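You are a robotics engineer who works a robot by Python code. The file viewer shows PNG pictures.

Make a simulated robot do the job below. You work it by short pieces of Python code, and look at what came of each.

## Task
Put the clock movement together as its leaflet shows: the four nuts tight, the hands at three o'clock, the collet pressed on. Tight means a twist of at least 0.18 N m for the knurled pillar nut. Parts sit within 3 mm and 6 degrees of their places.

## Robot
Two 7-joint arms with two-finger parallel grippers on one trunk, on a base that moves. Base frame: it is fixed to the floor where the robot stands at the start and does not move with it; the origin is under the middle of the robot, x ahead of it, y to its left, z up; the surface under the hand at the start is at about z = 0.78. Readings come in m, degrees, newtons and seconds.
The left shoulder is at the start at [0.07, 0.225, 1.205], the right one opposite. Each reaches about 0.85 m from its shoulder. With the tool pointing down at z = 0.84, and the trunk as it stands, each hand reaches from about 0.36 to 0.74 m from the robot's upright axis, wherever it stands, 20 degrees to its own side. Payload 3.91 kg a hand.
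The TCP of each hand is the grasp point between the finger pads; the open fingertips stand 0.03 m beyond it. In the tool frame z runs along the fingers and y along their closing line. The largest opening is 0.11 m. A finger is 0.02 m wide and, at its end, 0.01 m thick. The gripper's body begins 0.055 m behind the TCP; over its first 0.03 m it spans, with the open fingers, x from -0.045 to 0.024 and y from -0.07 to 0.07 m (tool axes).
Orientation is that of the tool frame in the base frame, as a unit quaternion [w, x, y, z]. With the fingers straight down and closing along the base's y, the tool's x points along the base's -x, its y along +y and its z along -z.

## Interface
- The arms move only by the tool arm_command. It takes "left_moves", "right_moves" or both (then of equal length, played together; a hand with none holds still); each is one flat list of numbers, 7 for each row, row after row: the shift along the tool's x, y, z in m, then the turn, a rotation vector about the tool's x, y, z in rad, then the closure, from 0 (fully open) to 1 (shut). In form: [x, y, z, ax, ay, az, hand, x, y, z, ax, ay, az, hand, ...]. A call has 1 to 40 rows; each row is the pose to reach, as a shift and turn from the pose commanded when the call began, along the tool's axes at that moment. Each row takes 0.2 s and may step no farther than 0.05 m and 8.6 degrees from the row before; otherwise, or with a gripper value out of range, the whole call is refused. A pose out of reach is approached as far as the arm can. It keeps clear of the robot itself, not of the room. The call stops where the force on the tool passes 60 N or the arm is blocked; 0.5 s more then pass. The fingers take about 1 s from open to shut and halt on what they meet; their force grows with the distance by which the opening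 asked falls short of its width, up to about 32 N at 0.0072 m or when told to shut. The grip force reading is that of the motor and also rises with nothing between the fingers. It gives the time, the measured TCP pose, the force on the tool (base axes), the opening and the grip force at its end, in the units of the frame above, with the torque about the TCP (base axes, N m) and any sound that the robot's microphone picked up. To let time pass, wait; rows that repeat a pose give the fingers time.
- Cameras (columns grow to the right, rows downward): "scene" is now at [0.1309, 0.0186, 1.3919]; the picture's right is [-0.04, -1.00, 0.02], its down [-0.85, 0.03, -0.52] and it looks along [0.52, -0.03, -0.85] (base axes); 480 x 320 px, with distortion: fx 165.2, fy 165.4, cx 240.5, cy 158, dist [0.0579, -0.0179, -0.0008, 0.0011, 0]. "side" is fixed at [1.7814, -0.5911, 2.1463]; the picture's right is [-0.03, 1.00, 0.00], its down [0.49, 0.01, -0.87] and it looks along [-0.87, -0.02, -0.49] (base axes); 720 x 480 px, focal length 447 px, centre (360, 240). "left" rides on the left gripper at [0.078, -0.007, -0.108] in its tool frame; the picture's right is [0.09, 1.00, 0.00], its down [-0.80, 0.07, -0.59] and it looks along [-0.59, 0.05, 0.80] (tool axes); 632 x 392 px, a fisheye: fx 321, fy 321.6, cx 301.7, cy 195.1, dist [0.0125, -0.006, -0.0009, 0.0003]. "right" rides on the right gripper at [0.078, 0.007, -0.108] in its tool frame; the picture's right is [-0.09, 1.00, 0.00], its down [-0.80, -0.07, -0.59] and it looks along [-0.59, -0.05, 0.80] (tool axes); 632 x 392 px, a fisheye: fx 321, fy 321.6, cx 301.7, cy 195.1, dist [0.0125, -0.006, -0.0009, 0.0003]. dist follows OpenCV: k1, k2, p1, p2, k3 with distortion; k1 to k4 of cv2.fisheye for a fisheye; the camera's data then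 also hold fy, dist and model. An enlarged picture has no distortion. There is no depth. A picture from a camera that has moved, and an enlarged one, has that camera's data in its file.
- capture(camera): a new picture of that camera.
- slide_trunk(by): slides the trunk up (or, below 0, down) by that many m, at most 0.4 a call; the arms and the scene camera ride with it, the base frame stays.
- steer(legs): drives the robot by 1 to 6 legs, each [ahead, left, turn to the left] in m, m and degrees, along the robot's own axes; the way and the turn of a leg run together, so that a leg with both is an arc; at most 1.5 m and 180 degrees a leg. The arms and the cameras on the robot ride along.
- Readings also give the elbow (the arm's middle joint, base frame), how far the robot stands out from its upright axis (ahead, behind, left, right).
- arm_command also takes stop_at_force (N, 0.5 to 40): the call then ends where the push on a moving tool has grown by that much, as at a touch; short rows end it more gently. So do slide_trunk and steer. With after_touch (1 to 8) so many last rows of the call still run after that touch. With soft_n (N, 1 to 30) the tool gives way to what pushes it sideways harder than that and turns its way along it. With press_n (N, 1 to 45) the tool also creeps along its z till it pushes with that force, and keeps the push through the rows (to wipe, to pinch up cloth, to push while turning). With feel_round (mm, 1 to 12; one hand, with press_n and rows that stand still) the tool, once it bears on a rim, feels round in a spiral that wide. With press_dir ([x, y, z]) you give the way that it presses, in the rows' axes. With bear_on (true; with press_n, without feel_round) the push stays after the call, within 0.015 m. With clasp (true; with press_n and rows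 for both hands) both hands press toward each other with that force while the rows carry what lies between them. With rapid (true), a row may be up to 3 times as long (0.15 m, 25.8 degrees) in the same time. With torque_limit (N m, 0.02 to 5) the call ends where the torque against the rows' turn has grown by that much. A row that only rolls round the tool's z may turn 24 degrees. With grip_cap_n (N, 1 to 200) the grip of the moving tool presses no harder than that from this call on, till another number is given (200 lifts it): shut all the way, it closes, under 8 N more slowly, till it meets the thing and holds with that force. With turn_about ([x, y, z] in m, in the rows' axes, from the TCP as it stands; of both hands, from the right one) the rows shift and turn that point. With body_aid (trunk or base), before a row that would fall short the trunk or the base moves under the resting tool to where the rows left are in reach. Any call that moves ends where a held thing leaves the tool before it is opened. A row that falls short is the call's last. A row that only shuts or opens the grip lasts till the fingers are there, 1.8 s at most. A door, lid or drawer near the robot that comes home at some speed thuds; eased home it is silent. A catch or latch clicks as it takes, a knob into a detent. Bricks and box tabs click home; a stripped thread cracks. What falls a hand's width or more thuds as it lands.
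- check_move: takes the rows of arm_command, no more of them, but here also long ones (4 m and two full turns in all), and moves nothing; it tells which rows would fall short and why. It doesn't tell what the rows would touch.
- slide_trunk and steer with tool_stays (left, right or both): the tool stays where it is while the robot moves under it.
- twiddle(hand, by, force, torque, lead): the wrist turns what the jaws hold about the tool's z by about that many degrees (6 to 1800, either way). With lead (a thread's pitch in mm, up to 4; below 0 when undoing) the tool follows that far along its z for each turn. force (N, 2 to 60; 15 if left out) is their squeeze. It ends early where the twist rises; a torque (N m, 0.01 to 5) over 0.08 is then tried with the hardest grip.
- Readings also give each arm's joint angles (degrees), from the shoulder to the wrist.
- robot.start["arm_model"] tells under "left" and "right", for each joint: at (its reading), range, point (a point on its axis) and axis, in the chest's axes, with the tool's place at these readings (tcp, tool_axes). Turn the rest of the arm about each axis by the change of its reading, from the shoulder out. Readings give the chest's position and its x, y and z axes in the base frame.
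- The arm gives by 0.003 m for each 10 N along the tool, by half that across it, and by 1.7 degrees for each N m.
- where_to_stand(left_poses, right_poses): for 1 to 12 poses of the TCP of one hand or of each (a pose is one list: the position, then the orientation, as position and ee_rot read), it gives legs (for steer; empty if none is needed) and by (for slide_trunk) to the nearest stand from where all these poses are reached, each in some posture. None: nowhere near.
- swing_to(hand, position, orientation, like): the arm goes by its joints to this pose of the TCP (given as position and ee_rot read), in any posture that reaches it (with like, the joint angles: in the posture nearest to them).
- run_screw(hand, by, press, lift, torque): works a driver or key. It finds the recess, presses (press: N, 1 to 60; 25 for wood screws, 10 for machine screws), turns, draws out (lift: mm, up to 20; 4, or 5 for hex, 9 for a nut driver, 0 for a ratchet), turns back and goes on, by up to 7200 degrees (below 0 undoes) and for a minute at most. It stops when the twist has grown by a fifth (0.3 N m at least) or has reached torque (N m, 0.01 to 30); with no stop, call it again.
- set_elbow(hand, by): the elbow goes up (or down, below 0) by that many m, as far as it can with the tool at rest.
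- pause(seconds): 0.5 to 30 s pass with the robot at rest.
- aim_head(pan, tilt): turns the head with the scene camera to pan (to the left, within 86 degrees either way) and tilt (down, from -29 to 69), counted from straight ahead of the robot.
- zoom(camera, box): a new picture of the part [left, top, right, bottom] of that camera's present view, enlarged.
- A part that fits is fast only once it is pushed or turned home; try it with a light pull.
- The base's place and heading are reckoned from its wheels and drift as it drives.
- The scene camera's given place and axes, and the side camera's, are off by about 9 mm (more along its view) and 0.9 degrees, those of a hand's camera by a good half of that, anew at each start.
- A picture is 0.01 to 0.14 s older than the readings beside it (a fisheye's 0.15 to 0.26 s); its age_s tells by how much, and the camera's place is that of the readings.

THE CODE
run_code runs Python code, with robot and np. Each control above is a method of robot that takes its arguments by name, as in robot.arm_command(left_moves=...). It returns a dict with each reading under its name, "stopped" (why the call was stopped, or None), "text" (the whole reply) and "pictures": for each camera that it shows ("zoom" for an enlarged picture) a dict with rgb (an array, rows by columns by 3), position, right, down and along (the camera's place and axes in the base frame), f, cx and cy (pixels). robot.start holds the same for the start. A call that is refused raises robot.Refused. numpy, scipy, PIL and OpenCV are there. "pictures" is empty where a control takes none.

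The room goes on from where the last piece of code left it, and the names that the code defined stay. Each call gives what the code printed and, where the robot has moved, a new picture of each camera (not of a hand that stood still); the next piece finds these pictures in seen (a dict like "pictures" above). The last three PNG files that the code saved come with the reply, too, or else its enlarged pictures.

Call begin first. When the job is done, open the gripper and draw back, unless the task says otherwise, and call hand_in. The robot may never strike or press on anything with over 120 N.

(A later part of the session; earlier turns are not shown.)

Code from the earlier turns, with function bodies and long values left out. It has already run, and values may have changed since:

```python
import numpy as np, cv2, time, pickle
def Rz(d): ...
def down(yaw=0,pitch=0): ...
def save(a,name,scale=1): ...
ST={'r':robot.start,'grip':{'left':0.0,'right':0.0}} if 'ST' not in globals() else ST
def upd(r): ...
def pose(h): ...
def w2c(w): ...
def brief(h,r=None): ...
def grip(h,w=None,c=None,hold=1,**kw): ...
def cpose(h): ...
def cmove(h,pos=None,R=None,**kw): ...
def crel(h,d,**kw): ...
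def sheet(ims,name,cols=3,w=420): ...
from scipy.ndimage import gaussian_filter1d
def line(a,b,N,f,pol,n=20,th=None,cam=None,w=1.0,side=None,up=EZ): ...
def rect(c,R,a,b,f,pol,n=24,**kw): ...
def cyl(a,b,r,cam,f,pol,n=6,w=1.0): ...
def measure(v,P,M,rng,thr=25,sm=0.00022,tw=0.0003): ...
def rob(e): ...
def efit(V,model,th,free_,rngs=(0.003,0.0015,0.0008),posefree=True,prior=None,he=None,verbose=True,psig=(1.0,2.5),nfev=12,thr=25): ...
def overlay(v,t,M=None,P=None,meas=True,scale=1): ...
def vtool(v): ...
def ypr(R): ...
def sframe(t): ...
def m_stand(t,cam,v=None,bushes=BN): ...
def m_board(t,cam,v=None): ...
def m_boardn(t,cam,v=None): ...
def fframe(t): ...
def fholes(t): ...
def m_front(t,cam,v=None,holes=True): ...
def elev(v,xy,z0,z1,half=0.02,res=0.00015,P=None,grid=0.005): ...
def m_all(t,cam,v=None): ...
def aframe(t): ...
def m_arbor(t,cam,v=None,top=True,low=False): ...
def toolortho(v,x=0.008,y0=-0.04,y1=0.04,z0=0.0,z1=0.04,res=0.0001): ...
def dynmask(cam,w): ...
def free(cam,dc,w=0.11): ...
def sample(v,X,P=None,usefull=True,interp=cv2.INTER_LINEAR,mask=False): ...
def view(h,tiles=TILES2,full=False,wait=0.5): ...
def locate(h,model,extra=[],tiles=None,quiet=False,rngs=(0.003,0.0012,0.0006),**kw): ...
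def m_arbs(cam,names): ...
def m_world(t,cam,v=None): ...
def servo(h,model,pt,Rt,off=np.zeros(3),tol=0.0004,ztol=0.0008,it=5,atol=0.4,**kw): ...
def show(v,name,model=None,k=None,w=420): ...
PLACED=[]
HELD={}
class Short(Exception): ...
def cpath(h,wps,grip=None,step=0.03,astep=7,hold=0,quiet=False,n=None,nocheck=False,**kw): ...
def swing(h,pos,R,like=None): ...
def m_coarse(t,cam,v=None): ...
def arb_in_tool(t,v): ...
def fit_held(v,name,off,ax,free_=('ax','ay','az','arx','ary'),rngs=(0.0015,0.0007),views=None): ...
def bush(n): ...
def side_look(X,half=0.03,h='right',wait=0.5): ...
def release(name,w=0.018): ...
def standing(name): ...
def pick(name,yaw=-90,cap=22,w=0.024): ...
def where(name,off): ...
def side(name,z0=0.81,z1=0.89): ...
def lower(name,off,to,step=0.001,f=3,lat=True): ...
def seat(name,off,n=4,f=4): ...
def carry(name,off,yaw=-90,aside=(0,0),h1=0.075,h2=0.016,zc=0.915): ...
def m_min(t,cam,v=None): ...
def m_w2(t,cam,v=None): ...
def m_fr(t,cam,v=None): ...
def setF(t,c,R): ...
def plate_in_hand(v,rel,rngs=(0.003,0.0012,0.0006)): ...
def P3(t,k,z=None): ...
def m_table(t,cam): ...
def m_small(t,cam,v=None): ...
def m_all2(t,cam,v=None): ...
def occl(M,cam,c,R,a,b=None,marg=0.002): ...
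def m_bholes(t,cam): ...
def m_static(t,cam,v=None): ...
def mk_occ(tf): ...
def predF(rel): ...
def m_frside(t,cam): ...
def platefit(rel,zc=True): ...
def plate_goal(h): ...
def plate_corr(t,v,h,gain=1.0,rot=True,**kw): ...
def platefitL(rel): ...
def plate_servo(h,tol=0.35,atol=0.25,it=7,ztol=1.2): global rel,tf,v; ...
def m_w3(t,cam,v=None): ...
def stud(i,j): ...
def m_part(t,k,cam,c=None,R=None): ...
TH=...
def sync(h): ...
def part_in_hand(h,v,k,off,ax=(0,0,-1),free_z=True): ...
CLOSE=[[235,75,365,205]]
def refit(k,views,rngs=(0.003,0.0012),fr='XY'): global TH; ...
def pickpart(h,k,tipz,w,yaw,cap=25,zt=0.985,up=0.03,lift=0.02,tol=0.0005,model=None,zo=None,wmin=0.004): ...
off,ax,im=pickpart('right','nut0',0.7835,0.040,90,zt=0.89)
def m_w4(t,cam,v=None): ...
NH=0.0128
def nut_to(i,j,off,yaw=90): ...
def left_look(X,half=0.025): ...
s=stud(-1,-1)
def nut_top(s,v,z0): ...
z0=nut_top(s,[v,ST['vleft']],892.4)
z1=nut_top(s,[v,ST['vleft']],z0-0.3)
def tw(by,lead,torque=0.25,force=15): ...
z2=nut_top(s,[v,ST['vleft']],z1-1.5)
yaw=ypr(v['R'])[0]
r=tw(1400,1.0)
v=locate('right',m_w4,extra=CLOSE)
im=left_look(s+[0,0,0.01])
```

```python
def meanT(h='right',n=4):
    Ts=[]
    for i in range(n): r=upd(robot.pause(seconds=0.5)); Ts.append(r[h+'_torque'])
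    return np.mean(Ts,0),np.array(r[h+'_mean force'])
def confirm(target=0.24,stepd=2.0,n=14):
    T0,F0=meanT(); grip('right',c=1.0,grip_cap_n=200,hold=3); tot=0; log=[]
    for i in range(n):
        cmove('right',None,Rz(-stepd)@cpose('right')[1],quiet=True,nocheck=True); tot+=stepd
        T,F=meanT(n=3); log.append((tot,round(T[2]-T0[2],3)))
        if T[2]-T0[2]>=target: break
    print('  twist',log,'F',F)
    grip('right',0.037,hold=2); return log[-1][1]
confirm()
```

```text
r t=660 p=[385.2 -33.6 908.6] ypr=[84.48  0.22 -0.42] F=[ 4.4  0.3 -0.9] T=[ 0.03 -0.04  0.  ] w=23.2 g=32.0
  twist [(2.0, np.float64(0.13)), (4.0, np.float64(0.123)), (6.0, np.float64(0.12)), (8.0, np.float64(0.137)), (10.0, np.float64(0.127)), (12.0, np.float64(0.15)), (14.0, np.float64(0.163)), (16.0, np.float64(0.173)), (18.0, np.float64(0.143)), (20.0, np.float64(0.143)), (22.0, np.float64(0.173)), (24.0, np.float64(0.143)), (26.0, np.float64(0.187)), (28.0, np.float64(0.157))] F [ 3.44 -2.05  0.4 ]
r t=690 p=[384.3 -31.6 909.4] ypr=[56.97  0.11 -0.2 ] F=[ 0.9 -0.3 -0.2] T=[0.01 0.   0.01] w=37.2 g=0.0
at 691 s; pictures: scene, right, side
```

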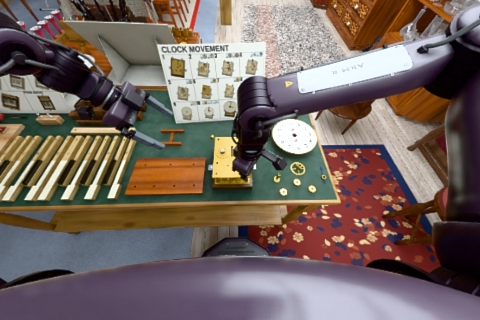

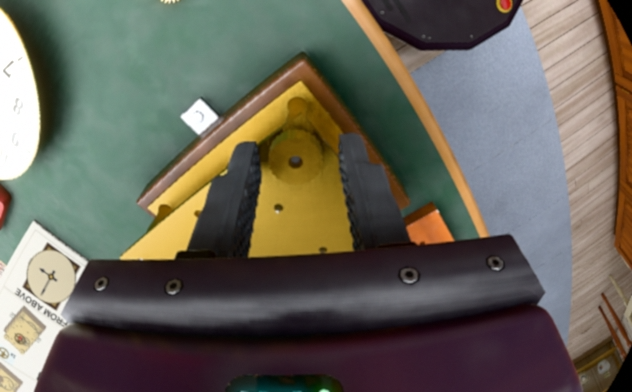

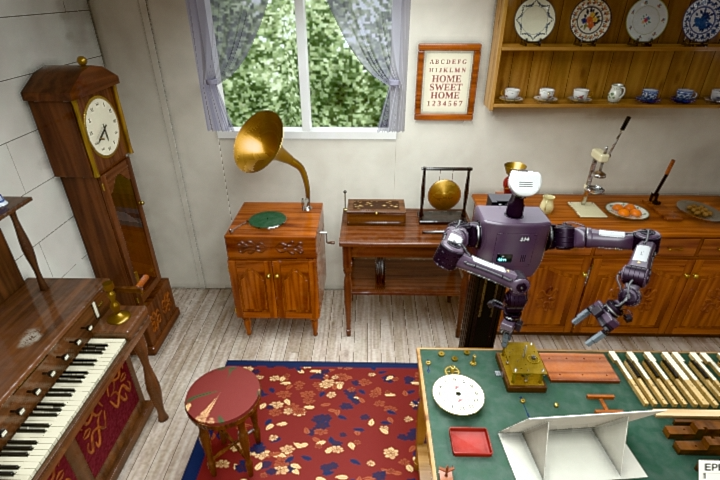

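```python
def knurl(v,s,z):
    a=np.radians(np.arange(0,360,0.5)); rr=np.linspace(0.0118,0.0132,8)
    X=np.stack([s[0]+rr[None]*np.cos(a)[:,None],s[1]+rr[None]*np.sin(a)[:,None],np.full((len(a),8),z*1e-3)],-1)
    c,g=sample(v,X,mask=True); y=c[...,0].mean(1); ok=g.all(1); y=np.where(ok,y-gaussian_filter1d(y,20,mode='wrap'),0)
    sp=[np.sum(y*np.exp(-1j*n*a)) for n in range(16,33)]; n=16+int(np.argmax(np.abs(sp)))
    return n,round(float(-np.degrees(np.angle(sp[n-16]))/n),1),int(np.abs(sp[n-16]))
v=locate('right',m_w4,extra=CLOSE); print(knurl(v,s,888.24))
v=servo('right',m_w4,np.array([s[0],s[1],0.9080]),down(ypr(v['R'])[0]),tol=0.0005,it=4,atol=0.35,extra=CLOSE)
cmove('right',None,down(130))
v=servo('right',m_w4,np.array([s[0],s[1],0.9080]),down(130),tol=0.0005,it=4,atol=0.35,extra=CLOSE); print(knurl(v,s,888.24))
T0,F0=meanT(); print(T0); grip('right',c=1.0,grip_cap_n=200,hold=3); ims=[]
for i in range(5):
    r=cmove('right',None,Rz(-4)@cpose('right')[1],quiet=True,nocheck=True,astep=2); Ta=r['right_torque'][2]
    T,F=meanT(n=2); v=locate('right',m_w4,extra=CLOSE,quiet=True,wait=0); print(round(ypr(v['R'])[0],1),'T',Ta,T[2],'knurl',knurl(v,s,888.24),F,ST['r']['right_width']); ims.append(v['tiles'][-1]['rgb'][180:520,150:480])
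sheet(ims,'a.png',5,300)
```

```text
vis p=[384.08 -31.2  910.05] ypr=[56.99  0.21 -0.12] inl 103/119 sd=[0.26 0.27 0.17] vs cmd [0.3 1.3 1. ]
(19, -3.6, 938)
  servo e=[ 0.81 -2.06 -2.05] a=[ 0.24  0.   -0.01] inl 101/117
  servo e=[0.13 0.08 1.26] a=[-0.16 -0.02  0.44] inl 102/114
  servo e=[-0.31  0.07 -0.34] a=[-0.07  0.04 -0.05] inl 100/110
r t=696 p=[385.  -35.5 907.8] ypr=[130.46   0.1    0.21] F=[-0.4  1.3  0.8] T=[ 0.    0.02 -0.01] w=37.2 g=0.1 e [ 0.3 -1.  -0.3] J [ 111   19 -119  115  -61    9   53]
  servo e=[ 0.72  0.88 -0.58] a=[ 0.05 -0.1  -0.35] inl 216/237
  servo e=[0.02 0.15 0.04] a=[-0.41  0.34  0.2 ] inl 216/233
  servo e=[-0.08  0.17 -0.47] a=[ 0.11 -0.25  0.21] inl 214/233
(24, 6.5, 1930)
[ 0.0025 -0.02    0.015 ]
r t=703 p=[385.7 -34.3 907.3] ypr=[129.84  -0.06   0.41] F=[-0.2  0.6  0.2] T=[-0.03  0.04  0.  ] w=25.0 g=31.9
126.0 T 0.22 0.13 knurl (24, 6.1, 1395) [ 0.95 -0.19  0.61] 0.025
122.3 T 0.24 0.15000000000000002 knurl (24, 5.6, 1103) [-1.18  0.06  1.04] 0.025
118.2 T 0.17 0.08 knurl (24, 5.3, 1100) [-1.95 -1.09  0.66] 0.0248
114.2 T 0.1 0.035 knurl (24, 4.8, 1042) [ 0.69 -2.92 -0.25] 0.0241
110.0 T -0.01 -0.03 knurl (24, 5.1, 1106) [-2.5   0.98  0.03] 0.0243
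at 711 s; pictures: scene, right, side, a.png
```

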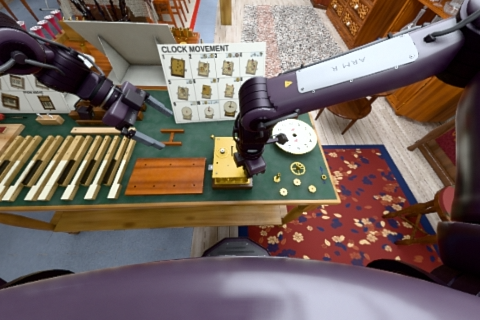

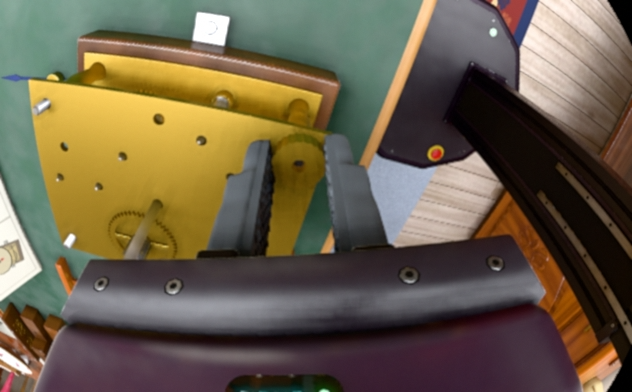

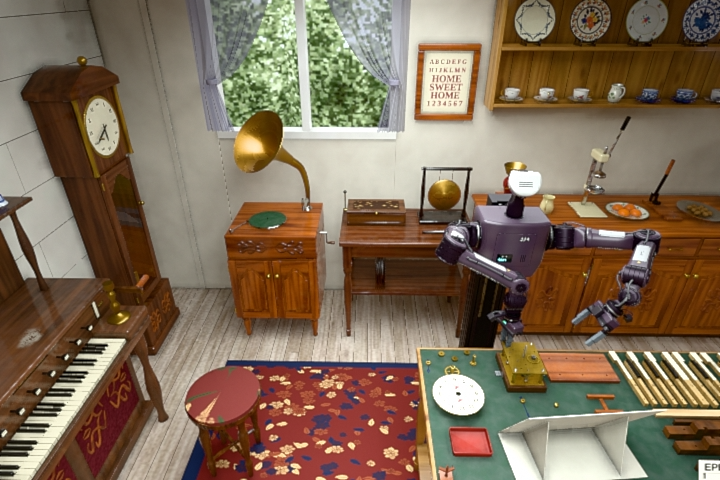

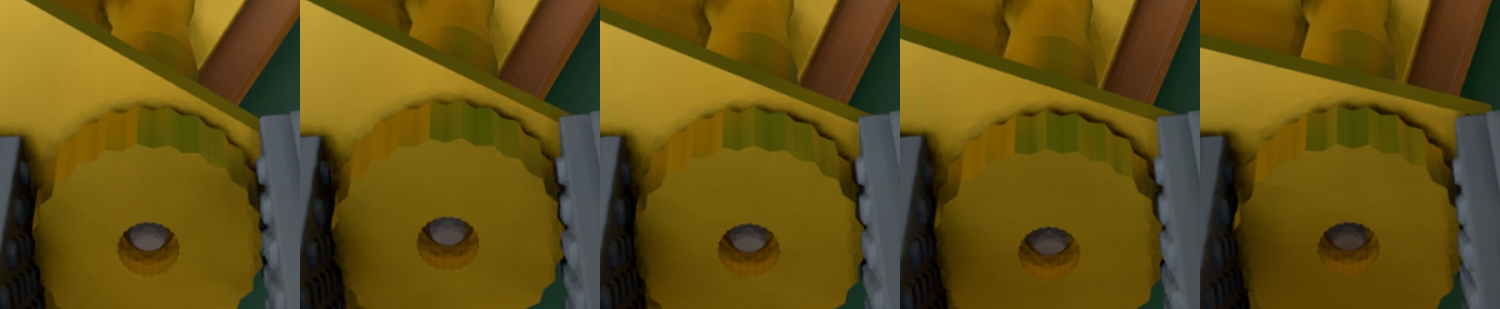

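```python
grip('right',0.037,hold=2)
v=servo('right',m_w4,np.array([s[0],s[1],0.9080]),down(110),tol=0.0005,it=4,atol=0.35,extra=CLOSE); print(knurl(v,s,888.24))
r=tw(90,1.0,torque=0.28,force=32)
v=locate('right',m_w4,extra=CLOSE); print(knurl(v,s,888.24)); save(v['tiles'][-1],'a.png',0.4)
```

```text
r t=713 p=[386.1 -33.8 908.2] ypr=[110.04   0.     0.  ] F=[ 0.1 -0.4  0.1] T=[ 0.02 -0.02 -0.04] w=37.0 g=0.0
  servo e=[-0.48 -0.05 -0.7 ] a=[ 0.07 -0.07  0.06] inl 181/202
(24, 5.2, 1692)
{'left_mean force': [0.24, -0.05, -0.03], 'right_mean force': [0.76, -0.38, -0.46], 'fingers rolled': 2.0, 'strokes': 2} the twist at the wrist rose to the torque asked for
['fingers rolled: 2.0', 'strokes: 2', 'stopped: the twist at the wrist rose to the torque asked for']
r t=724 p=[384.7 -31.1 909.6] ypr=[101.04   0.2    0.43] F=[0.1 0.2 0.1] T=[-0.01  0.02  0.  ] w=37.1 g=0.1 STOP:the twist at the wrist rose to the torque asked for [107.5, 20.3, -115.0, 114.6, -65.7, 7.4, 81.1]
  vis p=[383.31 -30.79 909.08] ypr=[101.11   0.36   0.39] inl 177/195 sd=[0.16 0.16 0.13] vs cmd [-1.4  0.3 -0.5]
(24, 3.1, 1811)
at 725 s; pictures: scene, right, side, a.png
```

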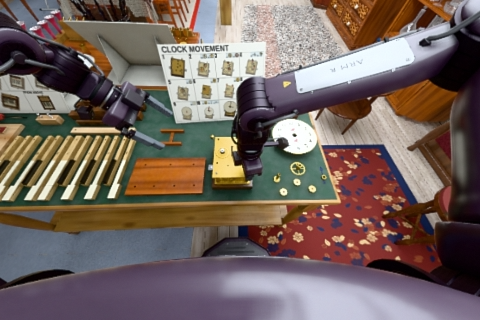

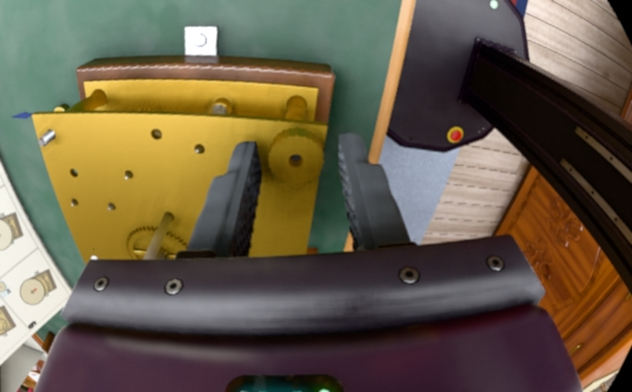

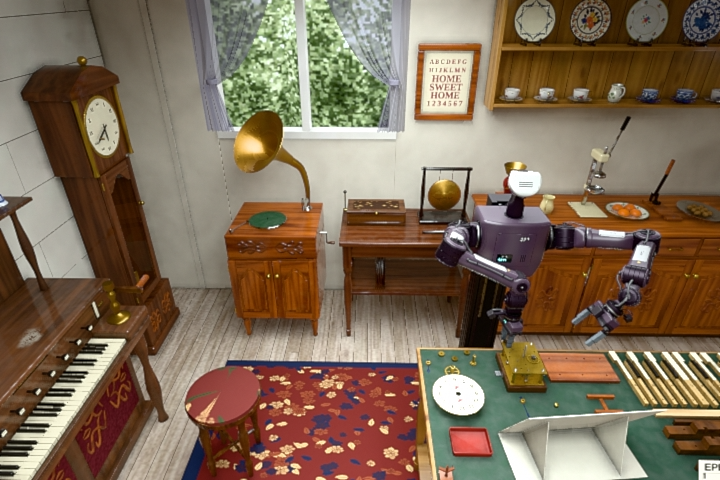

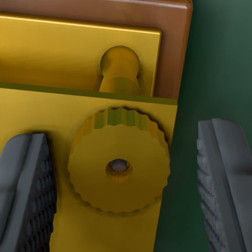

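```python
PLACED.append('nut0'); HELD['right']=None
crel('right',[0,0,0.03],step=0.006,stop_at_force=5,quiet=True)
sync('left'); crel('left',[0,0.045,0.015],quiet=True); vl=locate('left',m_w4)
def do_nut(k,i,j):
    global s,v,off
    sync('right'); p0=cpose('right')[0]
    cpath('right',[([p0[0],p0[1],0.985 if p0[1]>-0.02 else 0.95],None),([0.42,-0.13,0.985 if p0[1]>-0.02 else 0.95],down(90))],quiet=True)
    off,ax,im=pickpart('right',k,0.7835,0.040,90,zt=0.90,zo=0.90)
    s=stud(i,j); v=nut_to(i,j,off)
    ob=off+[0,0,NH]; d=v['p']+v['R']@ob-s
    if d[2]>0.006 or np.linalg.norm(d[:2])>0.001: raise Exception('not on the thread')
    cmove('right',None,down(20),astep=6,press_n=3,torque_limit=0.12)
    r=tw(1700,1.0,torque=0.28)
    if not r['stopped']: r=tw(500,1.0,torque=0.28)
    v=locate('right',m_w4,extra=CLOSE); im2=left_look(s+[0,0,0.01]); nut_top(s,[v,ST['vleft']],888.3); print(knurl(v,s,888.24))
    sheet([im,v['tiles'][-1],im2],'a.png',3,330)
do_nut('nut1',1,1)
```

```text
vis p=[ 463.41  267.43 1043.59] ypr=[-90.1  -38.2    0.12] inl 495/625 sd=[0.14 0.09 0.12] vs cmd [-0.6  1.3  0.7]
r t=733 p=[ 347.3 -174.3  840.7] ypr=[90.32 -0.16 -0.  ] F=[0.4 0.9 0.5] T=[ 0.02 -0.02  0.02] w=40.4 g=0.2 e [ 1.4 -2.8 -2.8] J [  99   48 -125  125  -62  -10   71]
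  servo e=[0.4  1.48 2.16] a=[-0.15 -0.09 -0.27] inl 152/165
  servo e=[ 0.21 -0.58 -0.21] a=[-0.14 -0.09 -0.26] inl 151/171
  refit nut1 [ 345.95 -171.61] shift [ 0.01 -0.06] inl 34 38
  servo e=[ 0.98 -0.92 -0.92] a=[-0.15 -0.03 -0.28] inl 134/146
  servo e=[-0.4  -0.41 -0.57] a=[-0.04 -0.07 -0.21] inl 136/153
  servo e=[-0.38  0.26 -0.82] a=[-0.1  -0.1   0.22] inl 140/152
  servo e=[ 0.57 -0.12  1.03] a=[ 0.07  0.18 -0.04] inl 139/151
  servo e=[0.22 0.05 0.96] a=[ 0.07  0.18 -0.06] inl 139/149
  servo e=[-0.56 -0.64 -0.22] a=[ 0.08  0.18 -0.05] inl 134/148
  servo e=[ 0.02 -0.46 -0.31] a=[ 0.07  0.18 -0.06] inl 133/147
  refit nut1 [ 345.97 -171.67] shift [ 0.03 -0.06] inl 31 32
r t=745 p=[ 346.3 -173.4  813.5] ypr=[90.08  0.16  0.  ] F=[-0.7  0.5  0. ] T=[ 0.   -0.02  0.01] w=24.0 g=22.8
r t=747 p=[ 347.8 -172.6  835.5] ypr=[90.08  0.08 -0.08] F=[-0.2 -0.3  0.5] T=[-0.01  0.04 -0.01] w=24.0 g=23.6 e [ 0.8 -0.6 -0.4] J [  98   48 -124  124  -62  -11   72]
  pre [ 0.49  0.   19.73]
  in hand [ 0.16 -0.07 19.71] 14 15
r t=753 p=[527.4  71.  925.8] ypr=[90.   -0.24 -0.24] F=[-0.3 -0.1 -0.7] T=[-0.02  0.03  0.04] w=24.0 g=23.0 e [-1.6  0.4 -1.7] J [ 106   -6 -119   68  -65   26   76]
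  servo e=[ 1.44 -0.09 -1.35] a=[-0.2   0.22 -0.07] inl 197/202
  servo e=[-0.31  0.23 -0.25] a=[ 0.25 -0.32 -0.12] inl 198/203
  servo e=[-0.31 -0.6   0.17] a=[-0.08  0.02 -0.14] inl 191/198
  servo e=[-0.05 -0.25 -0.61] a=[-0.09  0.02 -0.14] inl 192/200
r t=762 p=[529.2  71.6 912.3] ypr=[90.08 -0.24 -0.08] F=[0.  0.5 1.7] T=[ 0.   -0.01 -0.08] w=23.5 g=21.3 e [-0.7  1.4  0.2] J [ 104   -6 -120   67  -64   25   75]
  nut bottom vs stud top [ 0.12  0.02 -4.91] [-0.02, -0.24, 1.98] [-0.02, 0.0, -0.08]
(resync) r t=765 p=[528.8  71.9 912. ] ypr=[20.28 -0.17  0.32] F=[-0.2  1.1  3. ] T=[-0.04  0.    0.01] w=23.3 g=21.2 e [-1.1  1.7 -0.1] J [  95   -4 -105   62  -77   12  136]
{'left_mean force': [0.0, 0.15, 0.18], 'right_mean force': [-0.44, -0.12, 0.21], 'fingers rolled': 920.0, 'strokes': 6} None
['fingers rolled: 920.0', 'strokes: 6']
r t=824 p=[527.8  70.  914. ] ypr=[-0.69 -0.   -0.23] F=[0.2 0.3 0.3] T=[ 0.01 -0.02  0.  ] w=37.7 g=0.1 [91.6, -3.4, -98.6, 59.6, -82.4, 5.9, 154.0]
{'left_mean force': [-0.13, -0.06, -0.15], 'right_mean force': [-0.1, 0.01, 0.02], 'fingers rolled': 460.0, 'strokes': 5} the twist at the wrist rose to the torque asked for
['fingers rolled: 460.0', 'strokes: 5', 'stopped: the twist at the wrist rose to the torque asked for']
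r t=869 p=[529.8  69.  913.6] ypr=[52.21  0.41 -0.05] F=[ 0.5  0.  -0.2] T=[ 0.01 -0.01 -0.02] w=37.4 g=0.1 STOP:the twist at the wrist rose to the torque asked for [90.4, -3.5, -96.6, 58.4, -84.0, 4.0, 99.9]
  vis p=[529.15  70.45 914.34] ypr=[52.2   0.51 -0.04] inl 347/350 sd=[0.09 0.05 0.06] vs cmd [-0.7  1.5  0.7]
  nut top [  0.13   0.02 888.  ] [(33, 36), (21, 24)]
(23, 2.0, 1486)
at 869 s; pictures: scene, right, left, side, a.png
```

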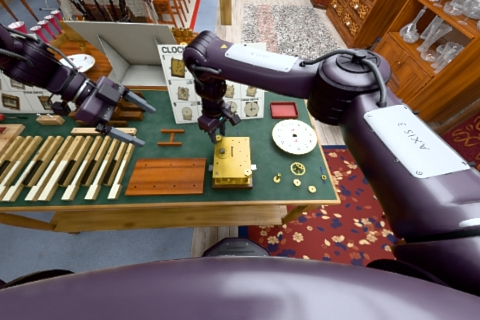

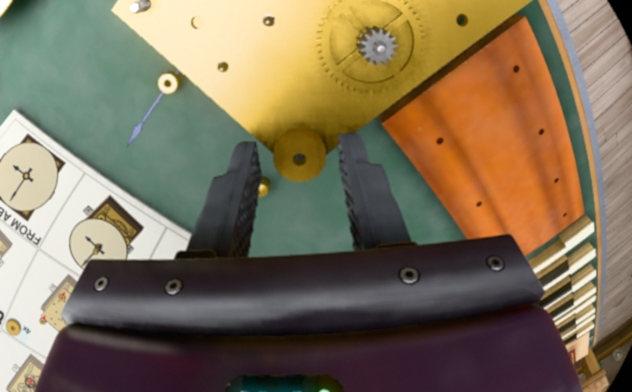

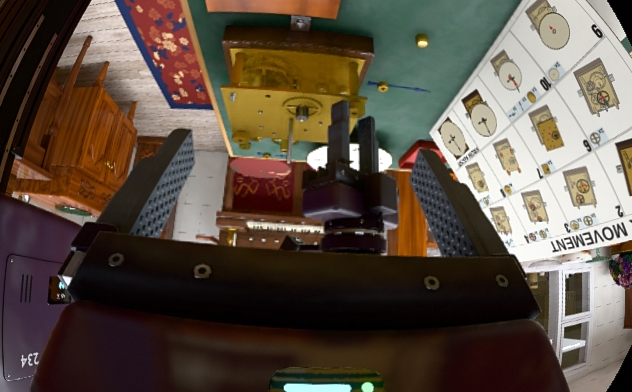

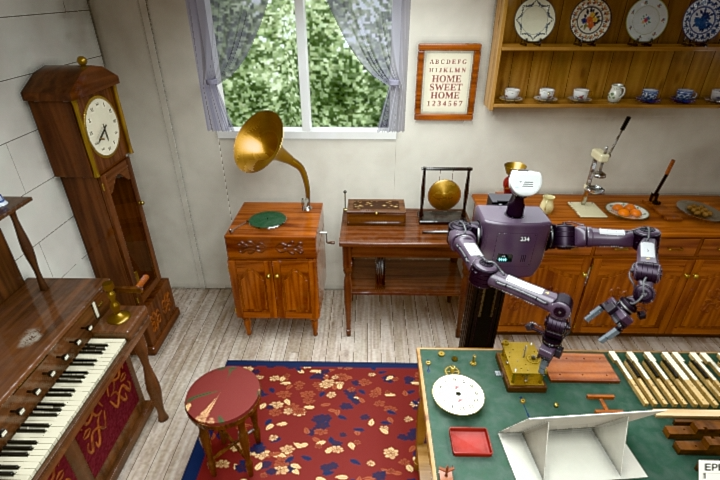

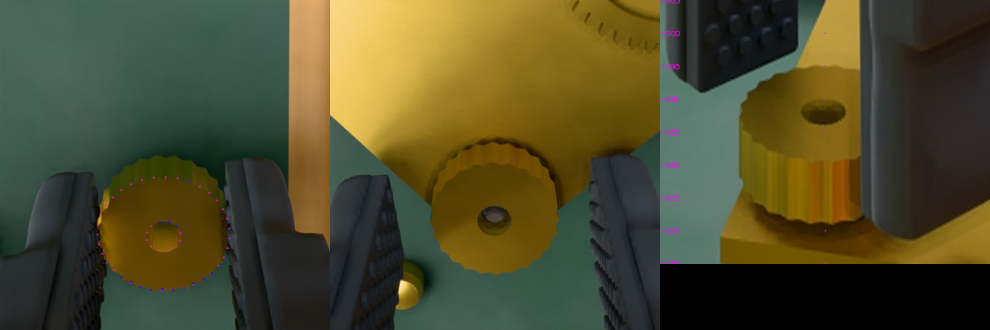

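```python
def knurl(v,s,z,n=24):
    a=np.radians(np.arange(0,360,0.5)); rr=np.linspace(0.0118,0.0132,8)
    X=np.stack([s[0]+rr[None]*np.cos(a)[:,None],s[1]+rr[None]*np.sin(a)[:,None],np.full((len(a),8),z*1e-3)],-1)
    c,g=sample(v,X,mask=True); y=c[...,0].mean(1); ok=g.all(1); y=np.where(ok,y-gaussian_filter1d(y,20,mode='wrap'),0)
    sp=np.sum(y*np.exp(-1j*n*a)); return round(float(-np.degrees(np.angle(sp))/n),1),int(np.abs(sp))
def final_pull(s):
    cmove('right',None,down(110),quiet=True)
    p=cpose('right')[0]; cmove('right',[p[0],p[1],0.9090],step=0.002,quiet=True,stop_at_force=4)
    v=servo('right',m_w4,np.array([s[0],s[1],0.9080]),down(110),tol=0.0005,it=4,atol=0.4,extra=CLOSE); k0=knurl(v,s,888.1)
    r=tw(90,1.0,torque=0.28,force=32)
    v=servo('right',m_w4,np.array([s[0],s[1],0.9080]),down(110),tol=0.0006,it=3,atol=0.5,extra=CLOSE); k1=knurl(v,s,888.1)
    grip('right',c=1.0,grip_cap_n=200,hold=3); Ts=[]
    for i in range(2): Ts.append(cmove('right',None,Rz(-4)@cpose('right')[1],quiet=True,nocheck=True,astep=2)['right_torque'][2])
    grip('right',0.037,hold=2); v=locate('right',m_w4,extra=CLOSE,quiet=True); print('  KNURL',k0,k1,knurl(v,s,888.1),'hand check T',Ts)
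    crel('right',[0,0,0.03],step=0.006,stop_at_force=5,quiet=True)
final_pull(s); PLACED.append('nut1'); HELD['right']=None
do_nut('nut2',1,-1)
```

```text
servo e=[ 0.6  -1.26 -2.5 ] a=[-0.13 -0.16 -0.21] inl 207/224
  servo e=[-0.24  0.06  0.66] a=[-0.12 -0.16 -0.21] inl 206/221
{'left_mean force': [-0.07, -0.22, -0.08], 'right_mean force': [-0.08, -0.44, -0.48], 'fingers rolled': 2.0, 'strokes': 2} the twist at the wrist rose to the torque asked for
['fingers rolled: 2.0', 'strokes: 2', 'stopped: the twist at the wrist rose to the torque asked for']
r t=884 p=[529.7  69.7 907.9] ypr=[99.49 -0.41  0.05] F=[-0.2 -0.1  0.1] T=[-0.05 -0.04  0.02] w=38.3 g=0.1 STOP:the twist at the wrist rose to the torque asked for [100.9, -5.2, -116.2, 65.2, -67.9, 21.4, 62.7]
  servo e=[-0.02  0.02  0.18] a=[-0.37 -0.08 10.52] inl 184/200
  servo e=[ 0.42 -0.05  0.01] a=[-0.08 -0.23  0.34] inl 204/218
r t=888 p=[528.4  69.8 906.7] ypr=[109.95  -0.23  -0.12] F=[-0.6  0.5  2. ] T=[0.04 0.03 0.01] w=24.3 g=31.5
r t=890 p=[529.9  70.2 908.4] ypr=[102.02  -0.16  -0.02] F=[-0.1  0.  -0.4] T=[ 0.   -0.01 -0.01] w=37.5 g=0.2
  KNURL (4.3, 1182) (1.8, 1413) (1.7, 1550) hand check T [0.03, 0.07]
r t=899 p=[ 382.5 -229.4  842.8] ypr=[90.   -0.24 -0.08] F=[ 0.2 -0.4  0.7] T=[ 0.   -0.01 -0.01] w=40.3 g=0.1 e [-1.5  0.2 -0.7] J [ 100   57 -124  118  -64   -7   58]
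  servo e=[ 3.46 -0.95  0.09] a=[-0.08  0.04  0.03] inl 172/184
  servo e=[-0.55 -0.65  0.06] a=[-0.1   0.04  0.05] inl 175/187
  refit nut2 [ 383.97 -229.7 ] shift [-0.01 -0.06] inl 38 38
  servo e=[-1.1   0.13 -0.46] a=[-0.05  0.05  0.04] inl 165/169
  servo e=[ 0.28 -0.42 -0.5 ] a=[-0.03  0.04  0.05] inl 159/167
  servo e=[-0.25  0.12  0.47] a=[-0.05  0.05  0.05] inl 162/168
  refit nut2 [ 383.98 -229.71] shift [ 0.01 -0.02] inl 29 29
r t=907 p=[ 385.2 -229.9  812.9] ypr=[89.92 -0.4   0.08] F=[ 0.8 -0.4 -0.4] T=[-0.04  0.   -0.02] w=23.9 g=25.7
r t=908 p=[ 386.7 -231.3  832.5] ypr=[90.   -0.41  0.08] F=[ 0.1 -0.1 -0.3] T=[ 0.03  0.   -0.02] w=23.9 g=25.1 e [ 0.4 -0.2 -1.3] J [  98   57 -124  116  -62   -7   57]
  pre [-0.09  0.   18.95]
  in hand [ 0.11 -0.09 18.96] 13 13
r t=914 p=[530.  -32.6 927.9] ypr=[90.    0.08 -0.08] F=[ 0.9 -0.3 -0.9] T=[-0.02  0.01  0.01] w=23.9 g=25.1 e [1.2 0.8 1.2] J [ 108   12 -121   83  -64   21   71]
  servo e=[ 0.58 -1.04 -2.59] a=[0.36 0.01 0.01] inl 171/184
  servo e=[ 0.45 -0.01 -0.04] a=[-0.11 -0.02  0.02] inl 168/178
  servo e=[ 0.47  0.05 -0.07] a=[-0.11 -0.03  0.  ] inl 168/178
  servo e=[ 0.48  0.06 -0.06] a=[-0.11 -0.03  0.01] inl 167/178
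  servo e=[-0.61  0.15  0.47] a=[-0.11 -0.03 -0.  ] inl 167/178
  servo e=[ 0.1   0.28 -0.07] a=[-0.12 -0.03  0.02] inl 167/179
r t=924 p=[529.4 -35.3 910.9] ypr=[90.   -0.49  0.  ] F=[ 0.2 -0.3  1.5] T=[-0.01  0.01 -0.05] w=23.7 g=24.5 e [-0.6 -0.8  0.5] J [ 107   11 -122   82  -62   20   72]
  nut bottom vs stud top [ 0.14  0.05 -4.98] [0.43, -0.04, 1.68] [-0.02, -0.03, 0.0]
(resync) r t=927 p=[528.2 -34.  910.7] ypr=[19.7  -0.09 -0.13] F=[-3.   1.5  4.1] T=[0.02 0.   0.03] w=23.5 g=23.5 e [-1.8  0.5  0.3] J [  98   14 -108   79  -75   10  135]
{'left_mean force': [-0.11, 0.04, -0.15], 'right_mean force': [0.44, -0.28, -0.49], 'fingers rolled': 1100.0, 'strokes': 7} None
['fingers rolled: 1100.0', 'strokes: 7']
r t=995 p=[529.8 -32.5 911.8] ypr=[-1.26 -0.35 -0.68] F=[-0.5 -0.4  0.7] T=[0.01 0.01 0.03] w=37.4 g=0.1 [91.3, 15.4, -97.1, 76.6, -83.1, 2.4, 152.4]
{'left_mean force': [-0.13, 0.15, 0.07], 'right_mean force': [-0.29, 0.18, 0.26], 'fingers rolled': 500.0, 'strokes': 4} None
['fingers rolled: 500.0', 'strokes: 4']
r t=1034 p=[529.1 -34.  912.5] ypr=[38.64  0.15 -0.43] F=[ 0.6  0.1 -0.1] T=[-0.05 -0.01  0.02] w=37.6 g=0.0 [91.6, 15.7, -97.1, 76.6, -83.2, 3.1, 112.4]
  vis p=[528.76 -33.07 913.4 ] ypr=[38.63  0.36 -0.28] inl 197/208 sd=[0.12 0.06 0.08] vs cmd [-0.3  0.9  0.9]
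  nut top [  0.11   0.07 888.15] [(38, 43), (17, 20)]
(6.3, 3075)
at 1034 s; pictures: scene, right, side, a.png
```

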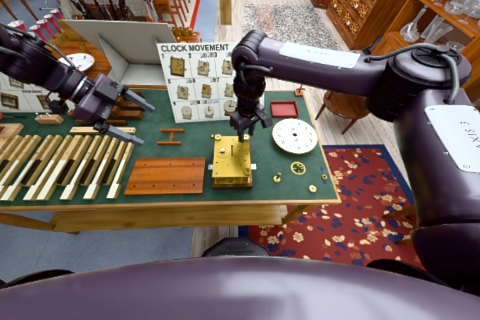

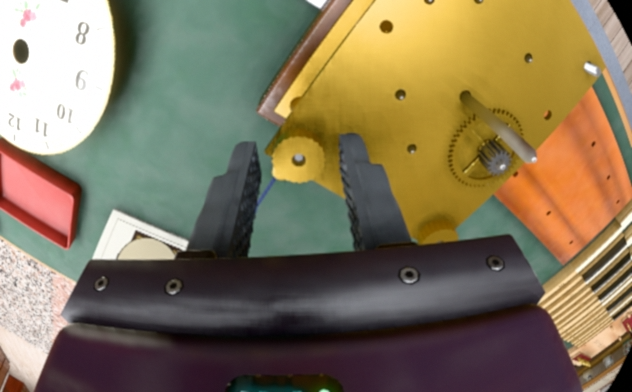

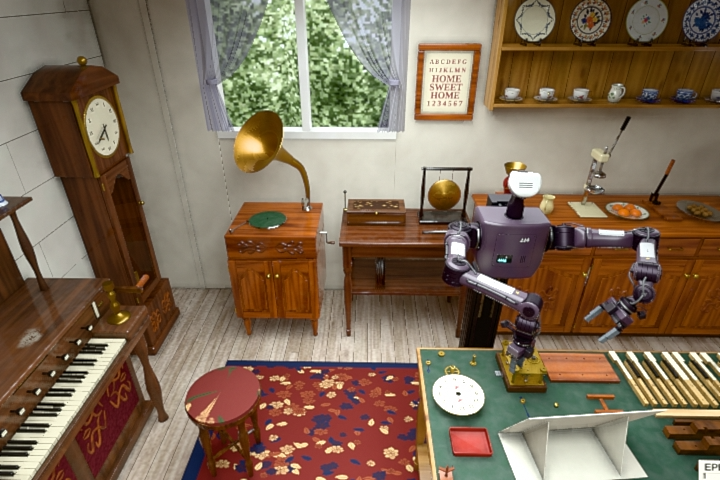

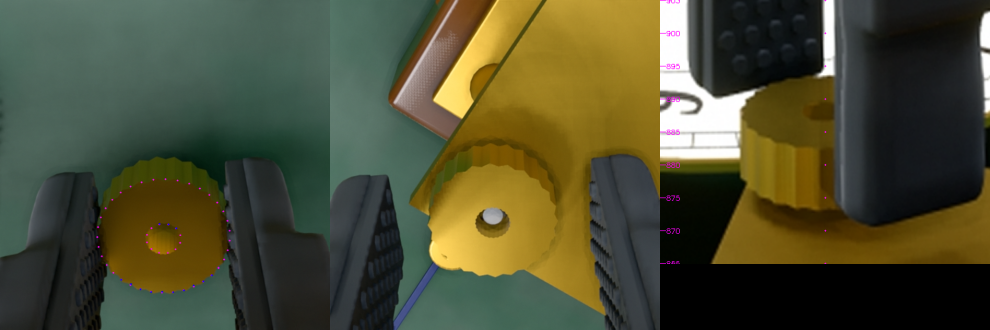

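```python
def final_pull(s,yaws=(110,95,125,110,100)):
    good=0
    for yaw in yaws:
        cmove('right',None,down(yaw),quiet=True)
        p=cpose('right')[0]; cmove('right',[p[0],p[1],0.9080],step=0.002,quiet=True,stop_at_force=4)
        v=servo('right',m_w4,np.array([s[0],s[1],0.9080]),down(yaw),tol=0.0006,it=3,atol=0.45,extra=CLOSE); k0=knurl(v,s,888.1)
        r=upd(robot.twiddle(hand='right',by=90,force=32,torque=0.28,lead=1.0)); ST['C']['right']=pose('right'); ST['grip']['right']=w2c(r['right_width'])
        v=locate('right',m_w4,extra=CLOSE,quiet=True); k1=knurl(v,s,888.1); print('  PULL',r['fingers rolled'],r['strokes'],r['stopped'],'knurl',k0,k1,[l for l in r['text'].split('\n') if 'sound' in l or 'hear' in l])
        good=good+1 if (r['stopped'] and 'torque asked' in r['stopped']) else 0
        if good>=2 and r['fingers rolled']<10: break
    crel('right',[0,0,0.03],step=0.006,stop_at_force=5,quiet=True); save(v['tiles'][-1],'b.png',0.4)
final_pull(s); PLACED.append('nut2'); HELD['right']=None
```

```text
servo e=[ 1.03 -0.55 -0.46] a=[ 0.18 -0.05  0.27] inl 195/203
  servo e=[-0.19 -0.38 -0.01] a=[ 0.19 -0.07  0.29] inl 200/204
  PULL 19.0 2 the twist at the wrist rose to the torque asked for knurl (5.7, 1635) (4.5, 1640) []
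  servo e=[ 0.52 -0.24 -0.79] a=[ 0.3   0.07 -0.24] inl 160/166
  PULL 2.0 2 the twist at the wrist rose to the torque asked for knurl (4.7, 1805) (1.8, 1545) []
at 1067 s; pictures: scene, right, side, b.png
```

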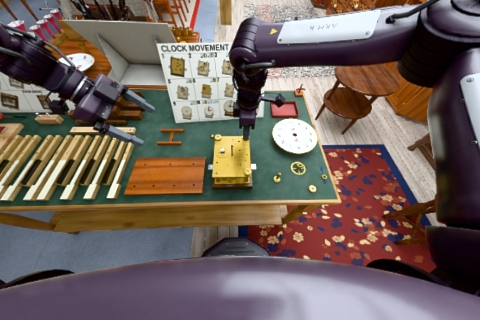

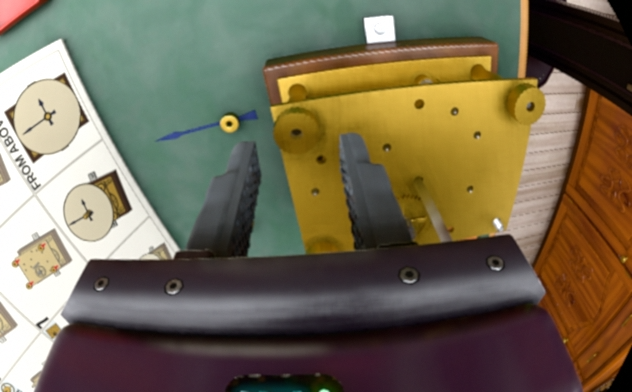

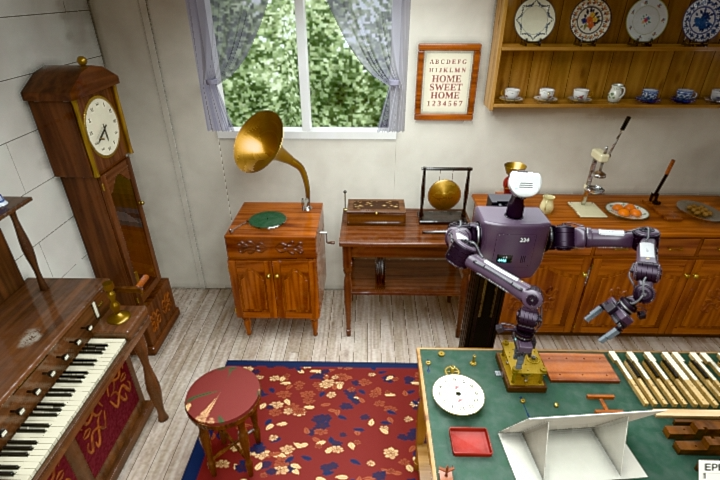

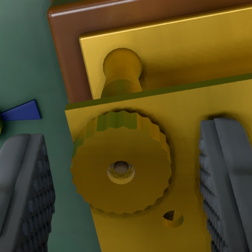

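```python
do_nut('nut3',-1,1)
```

```text
r t=1072 p=[ 355.8 -281.7  840.5] ypr=[90.08 -0.08 -0.08] F=[-0.3 -0.9  0.4] T=[-0.05  0.02  0.01] w=40.1 g=0.1 e [-0.8 -0.7 -3. ] J [ 100   71 -124  122  -67   -9   48]
  servo e=[ 2.87 -0.72  1.59] a=[-0.09  0.21  0.06] inl 162/166
  servo e=[-0.48 -0.83 -0.81] a=[-0.1   0.2   0.08] inl 167/171
  refit nut3 [ 356.64 -280.92] shift [0.01 0.04] inl 37 38
  servo e=[-1.27 -0.51 -0.28] a=[-0.12  0.14  0.06] inl 127/132
  servo e=[ 0.07  0.06 -0.47] a=[-0.11  0.13  0.06] inl 128/134
  refit nut3 [ 356.66 -280.89] shift [0.02 0.03] inl 36 36
r t=1080 p=[ 358.1 -281.1  814.4] ypr=[90.08 -0.24 -0.08] F=[0.9 0.8 1.4] T=[-0.01  0.   -0.02] w=24.9 g=23.7
r t=1081 p=[ 357.  -282.3  834.1] ypr=[90.08 -0.24 -0.08] F=[ 0.3 -0.3 -1. ] T=[ 0.01 -0.02  0.01] w=24.9 g=23.7 e [-1.   0.3 -1.3] J [  97   71 -121  121  -66  -10   47]
  pre [-0.06  0.   19.89]
  in hand [ 0.54 -0.1  19.93] 12 12
r t=1088 p=[384.6  71.5 927.1] ypr=[90.   -0.24  0.08] F=[ 0.1  0.4 -0.8] T=[ 0.01  0.   -0.01] w=24.9 g=23.5 e [-0.4  0.2 -0.6] J [ 110    2 -112  102  -64   15  100]
  servo e=[ 0.93 -1.19 -1.61] a=[-0.24  0.01 -0.  ] inl 168/173
  servo e=[ 0.35 -0.12 -0.74] a=[-0.22  0.01  0.01] inl 166/173
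r t=1094 p=[385.1  69.6 912.6] ypr=[90.   -0.32 -0.16] F=[ 2. -1.  0.] T=[-0.01 -0.07 -0.01] w=25.0 g=23.2 e [-0.8 -0.6  0.5] J [ 108    2 -113  102  -63   13  100]
  nut bottom vs stud top [ 0.18 -0.08 -4.96] [1.85, 0.28, -0.36] [0.01, -0.07, 0.01]
(resync) r t=1098 p=[385.   69.8 912.3] ypr=[20.28 -0.27  0.19] F=[0.8 0.9 1. ] T=[ 0.01 -0.08  0.  ] w=25.0 g=23.1 e [-0.9 -0.4  0.2] J [  98    5 -103  100  -75    6  165]
{'left_mean force': [-0.01, 0.07, 0.14], 'right_mean force': [-0.16, 0.43, -0.58], 'fingers rolled': 1070.0, 'strokes': 7} None
['fingers rolled: 1070.0', 'strokes: 7']
r t=1166 p=[385.8  69.4 911.9] ypr=[29.66 -0.3  -0.2 ] F=[ 0.3  0.2 -0.2] T=[ 0.    0.   -0.01] w=38.4 g=0.0 [92.6, 5.6, -96.5, 98.3, -82.5, 1.0, 153.1]
{'left_mean force': [0.1, -0.03, -0.11], 'right_mean force': [-0.95, 0.09, 0.04], 'fingers rolled': 500.0, 'strokes': 4} None
['fingers rolled: 500.0', 'strokes: 4']
r t=1205 p=[385.7  68.5 912.8] ypr=[69.64 -0.08 -0.89] F=[-0.9  0.6  0.2] T=[ 0.01 -0.01  0.01] w=37.1 g=0.2 [92.0, 5.5, -95.8, 98.2, -83.5, 0.2, 113.1]
  vis p=[385.28  70.75 913.57] ypr=[69.61 -0.1  -0.7 ] inl 198/227 sd=[0.1  0.21 0.11] vs cmd [-0.4  2.3  0.8]
  nut top [  0.11   0.03 888.16] [(24, 28), (24, 24)]
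(4.6, 1153)
at 1205 s; pictures: scene, right, side, a.png
```

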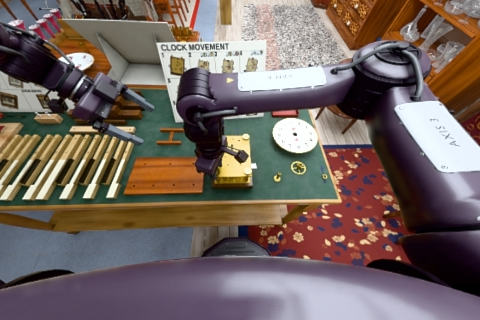

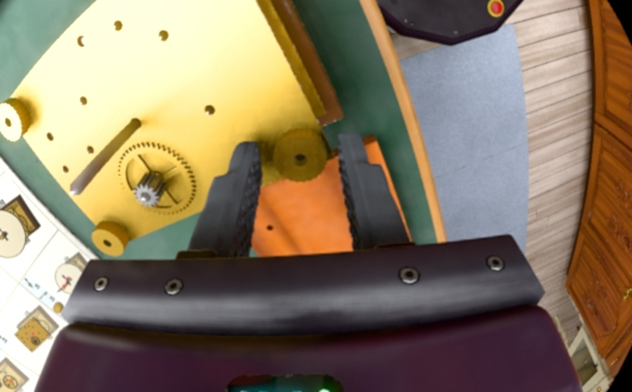

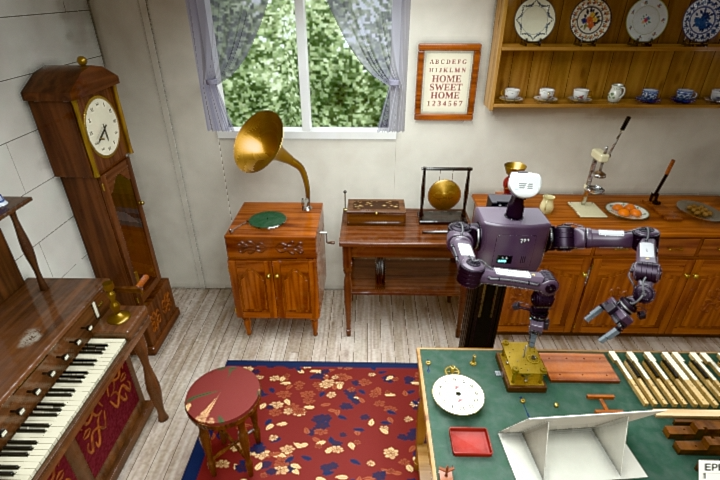

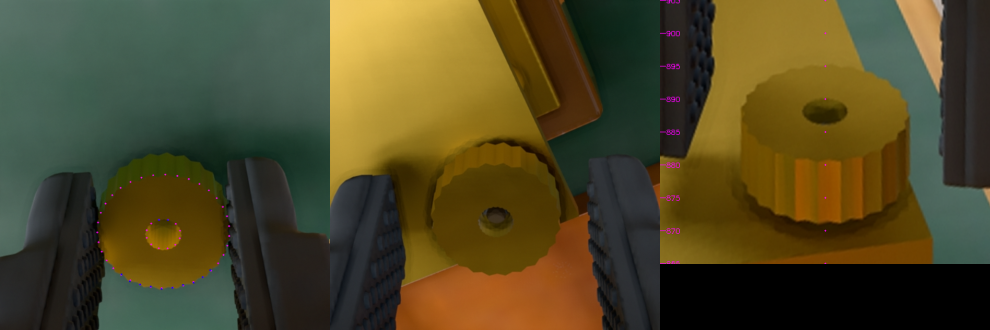

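```python
final_pull(s); PLACED.append('nut3'); HELD['right']=None
def sweep(s,n=12,y0=135):
    p=cpose('right')[0]; cmove('right',[s[0],s[1],p[2]],down(y0),quiet=True)
    v=servo('right',m_w4,np.array([s[0],s[1],p[2]]),down(y0),tol=0.0015,ztol=0.003,it=2,atol=0.6)
    crel('right',[0,0,0.9085-v['p'][2]],step=0.004,quiet=True,stop_at_force=4)
    v=servo('right',m_w4,np.array([s[0],s[1],0.9080]),down(y0),tol=0.0005,it=4,atol=0.45,extra=CLOSE); K=[knurl(v,s,888.1)[0]]
    grip('right',c=1.0,grip_cap_n=200,hold=3); Ts=[]; Ws=[]
    for i in range(n):
        r=cmove('right',None,Rz(-4)@cpose('right')[1],quiet=True,nocheck=True,astep=2); Ts.append(r['right_torque'][2]); Ws.append(round(r['right_width']*1e3,1))
        if i%2==1:
            v=locate('right',m_w4,extra=CLOSE,quiet=True,wait=0); K.append(knurl(v,s,888.1)[0])
            if sum(t>=0.22 for t in Ts)>=2: break
    print('  T',Ts,'\n  W',Ws,'\n  K',K); grip('right',0.037,hold=2); crel('right',[0,0,0.03],step=0.006,stop_at_force=5,quiet=True); save(v['tiles'][-1],'b.png',0.4)
sweep(s)
```

```text
servo e=[ 0.36 -0.55 -1.6 ] a=[ 0.16 -0.29 -0.05] inl 159/165
  servo e=[-0.33  0.54  0.74] a=[ 0.14 -0.28 -0.05] inl 159/163
  servo e=[ 0.02 -0.48  0.08] a=[ 0.19  0.15 -0.04] inl 158/163
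  PULL 2.0 2 the twist at the wrist rose to the torque asked for knurl (4.9, 802) (-7.3, 1380) []
  servo e=[ 0.94 -0.49 -1.16] a=[ 0.01 -0.05  0.2 ] inl 160/171
  servo e=[ 0.34 -0.26 -0.46] a=[ 0.02 -0.06  0.2 ] inl 162/171
  PULL 1.0 2 the twist at the wrist rose to the torque asked for knurl (7.4, 1346) (6.1, 940) []
  servo e=[ 1.07 -0.33 -0.76] a=[-0.09 -0.25  0.06] inl 216/217
  servo e=[ 1.7  -0.36 -1.42] a=[-0.08 -0.24  0.09] inl 182/185
  servo e=[-0.37 -0.21 -0.06] a=[-0.08 -0.24  0.1 ] inl 175/177
r t=1244 p=[385.6  70.  907.1] ypr=[134.82   0.04   0.11] F=[-2.4 -1.7 -1. ] T=[-0.05  0.09  0.01] w=24.3 g=32.1
  T [-0.07, 0.26, 0.35, 0.35] 
  W [23.1, 23.4, 23.4, 23.4] 
  K [-1.8, 5.3, -1.9]
r t=1248 p=[387.4  70.5 906.3] ypr=[118.98  -0.1    0.06] F=[ 0.2  0.  -0.4] T=[-0.01 -0.01  0.  ] w=37.1 g=0.0
at 1250 s; pictures: scene, right, side, b.png
```

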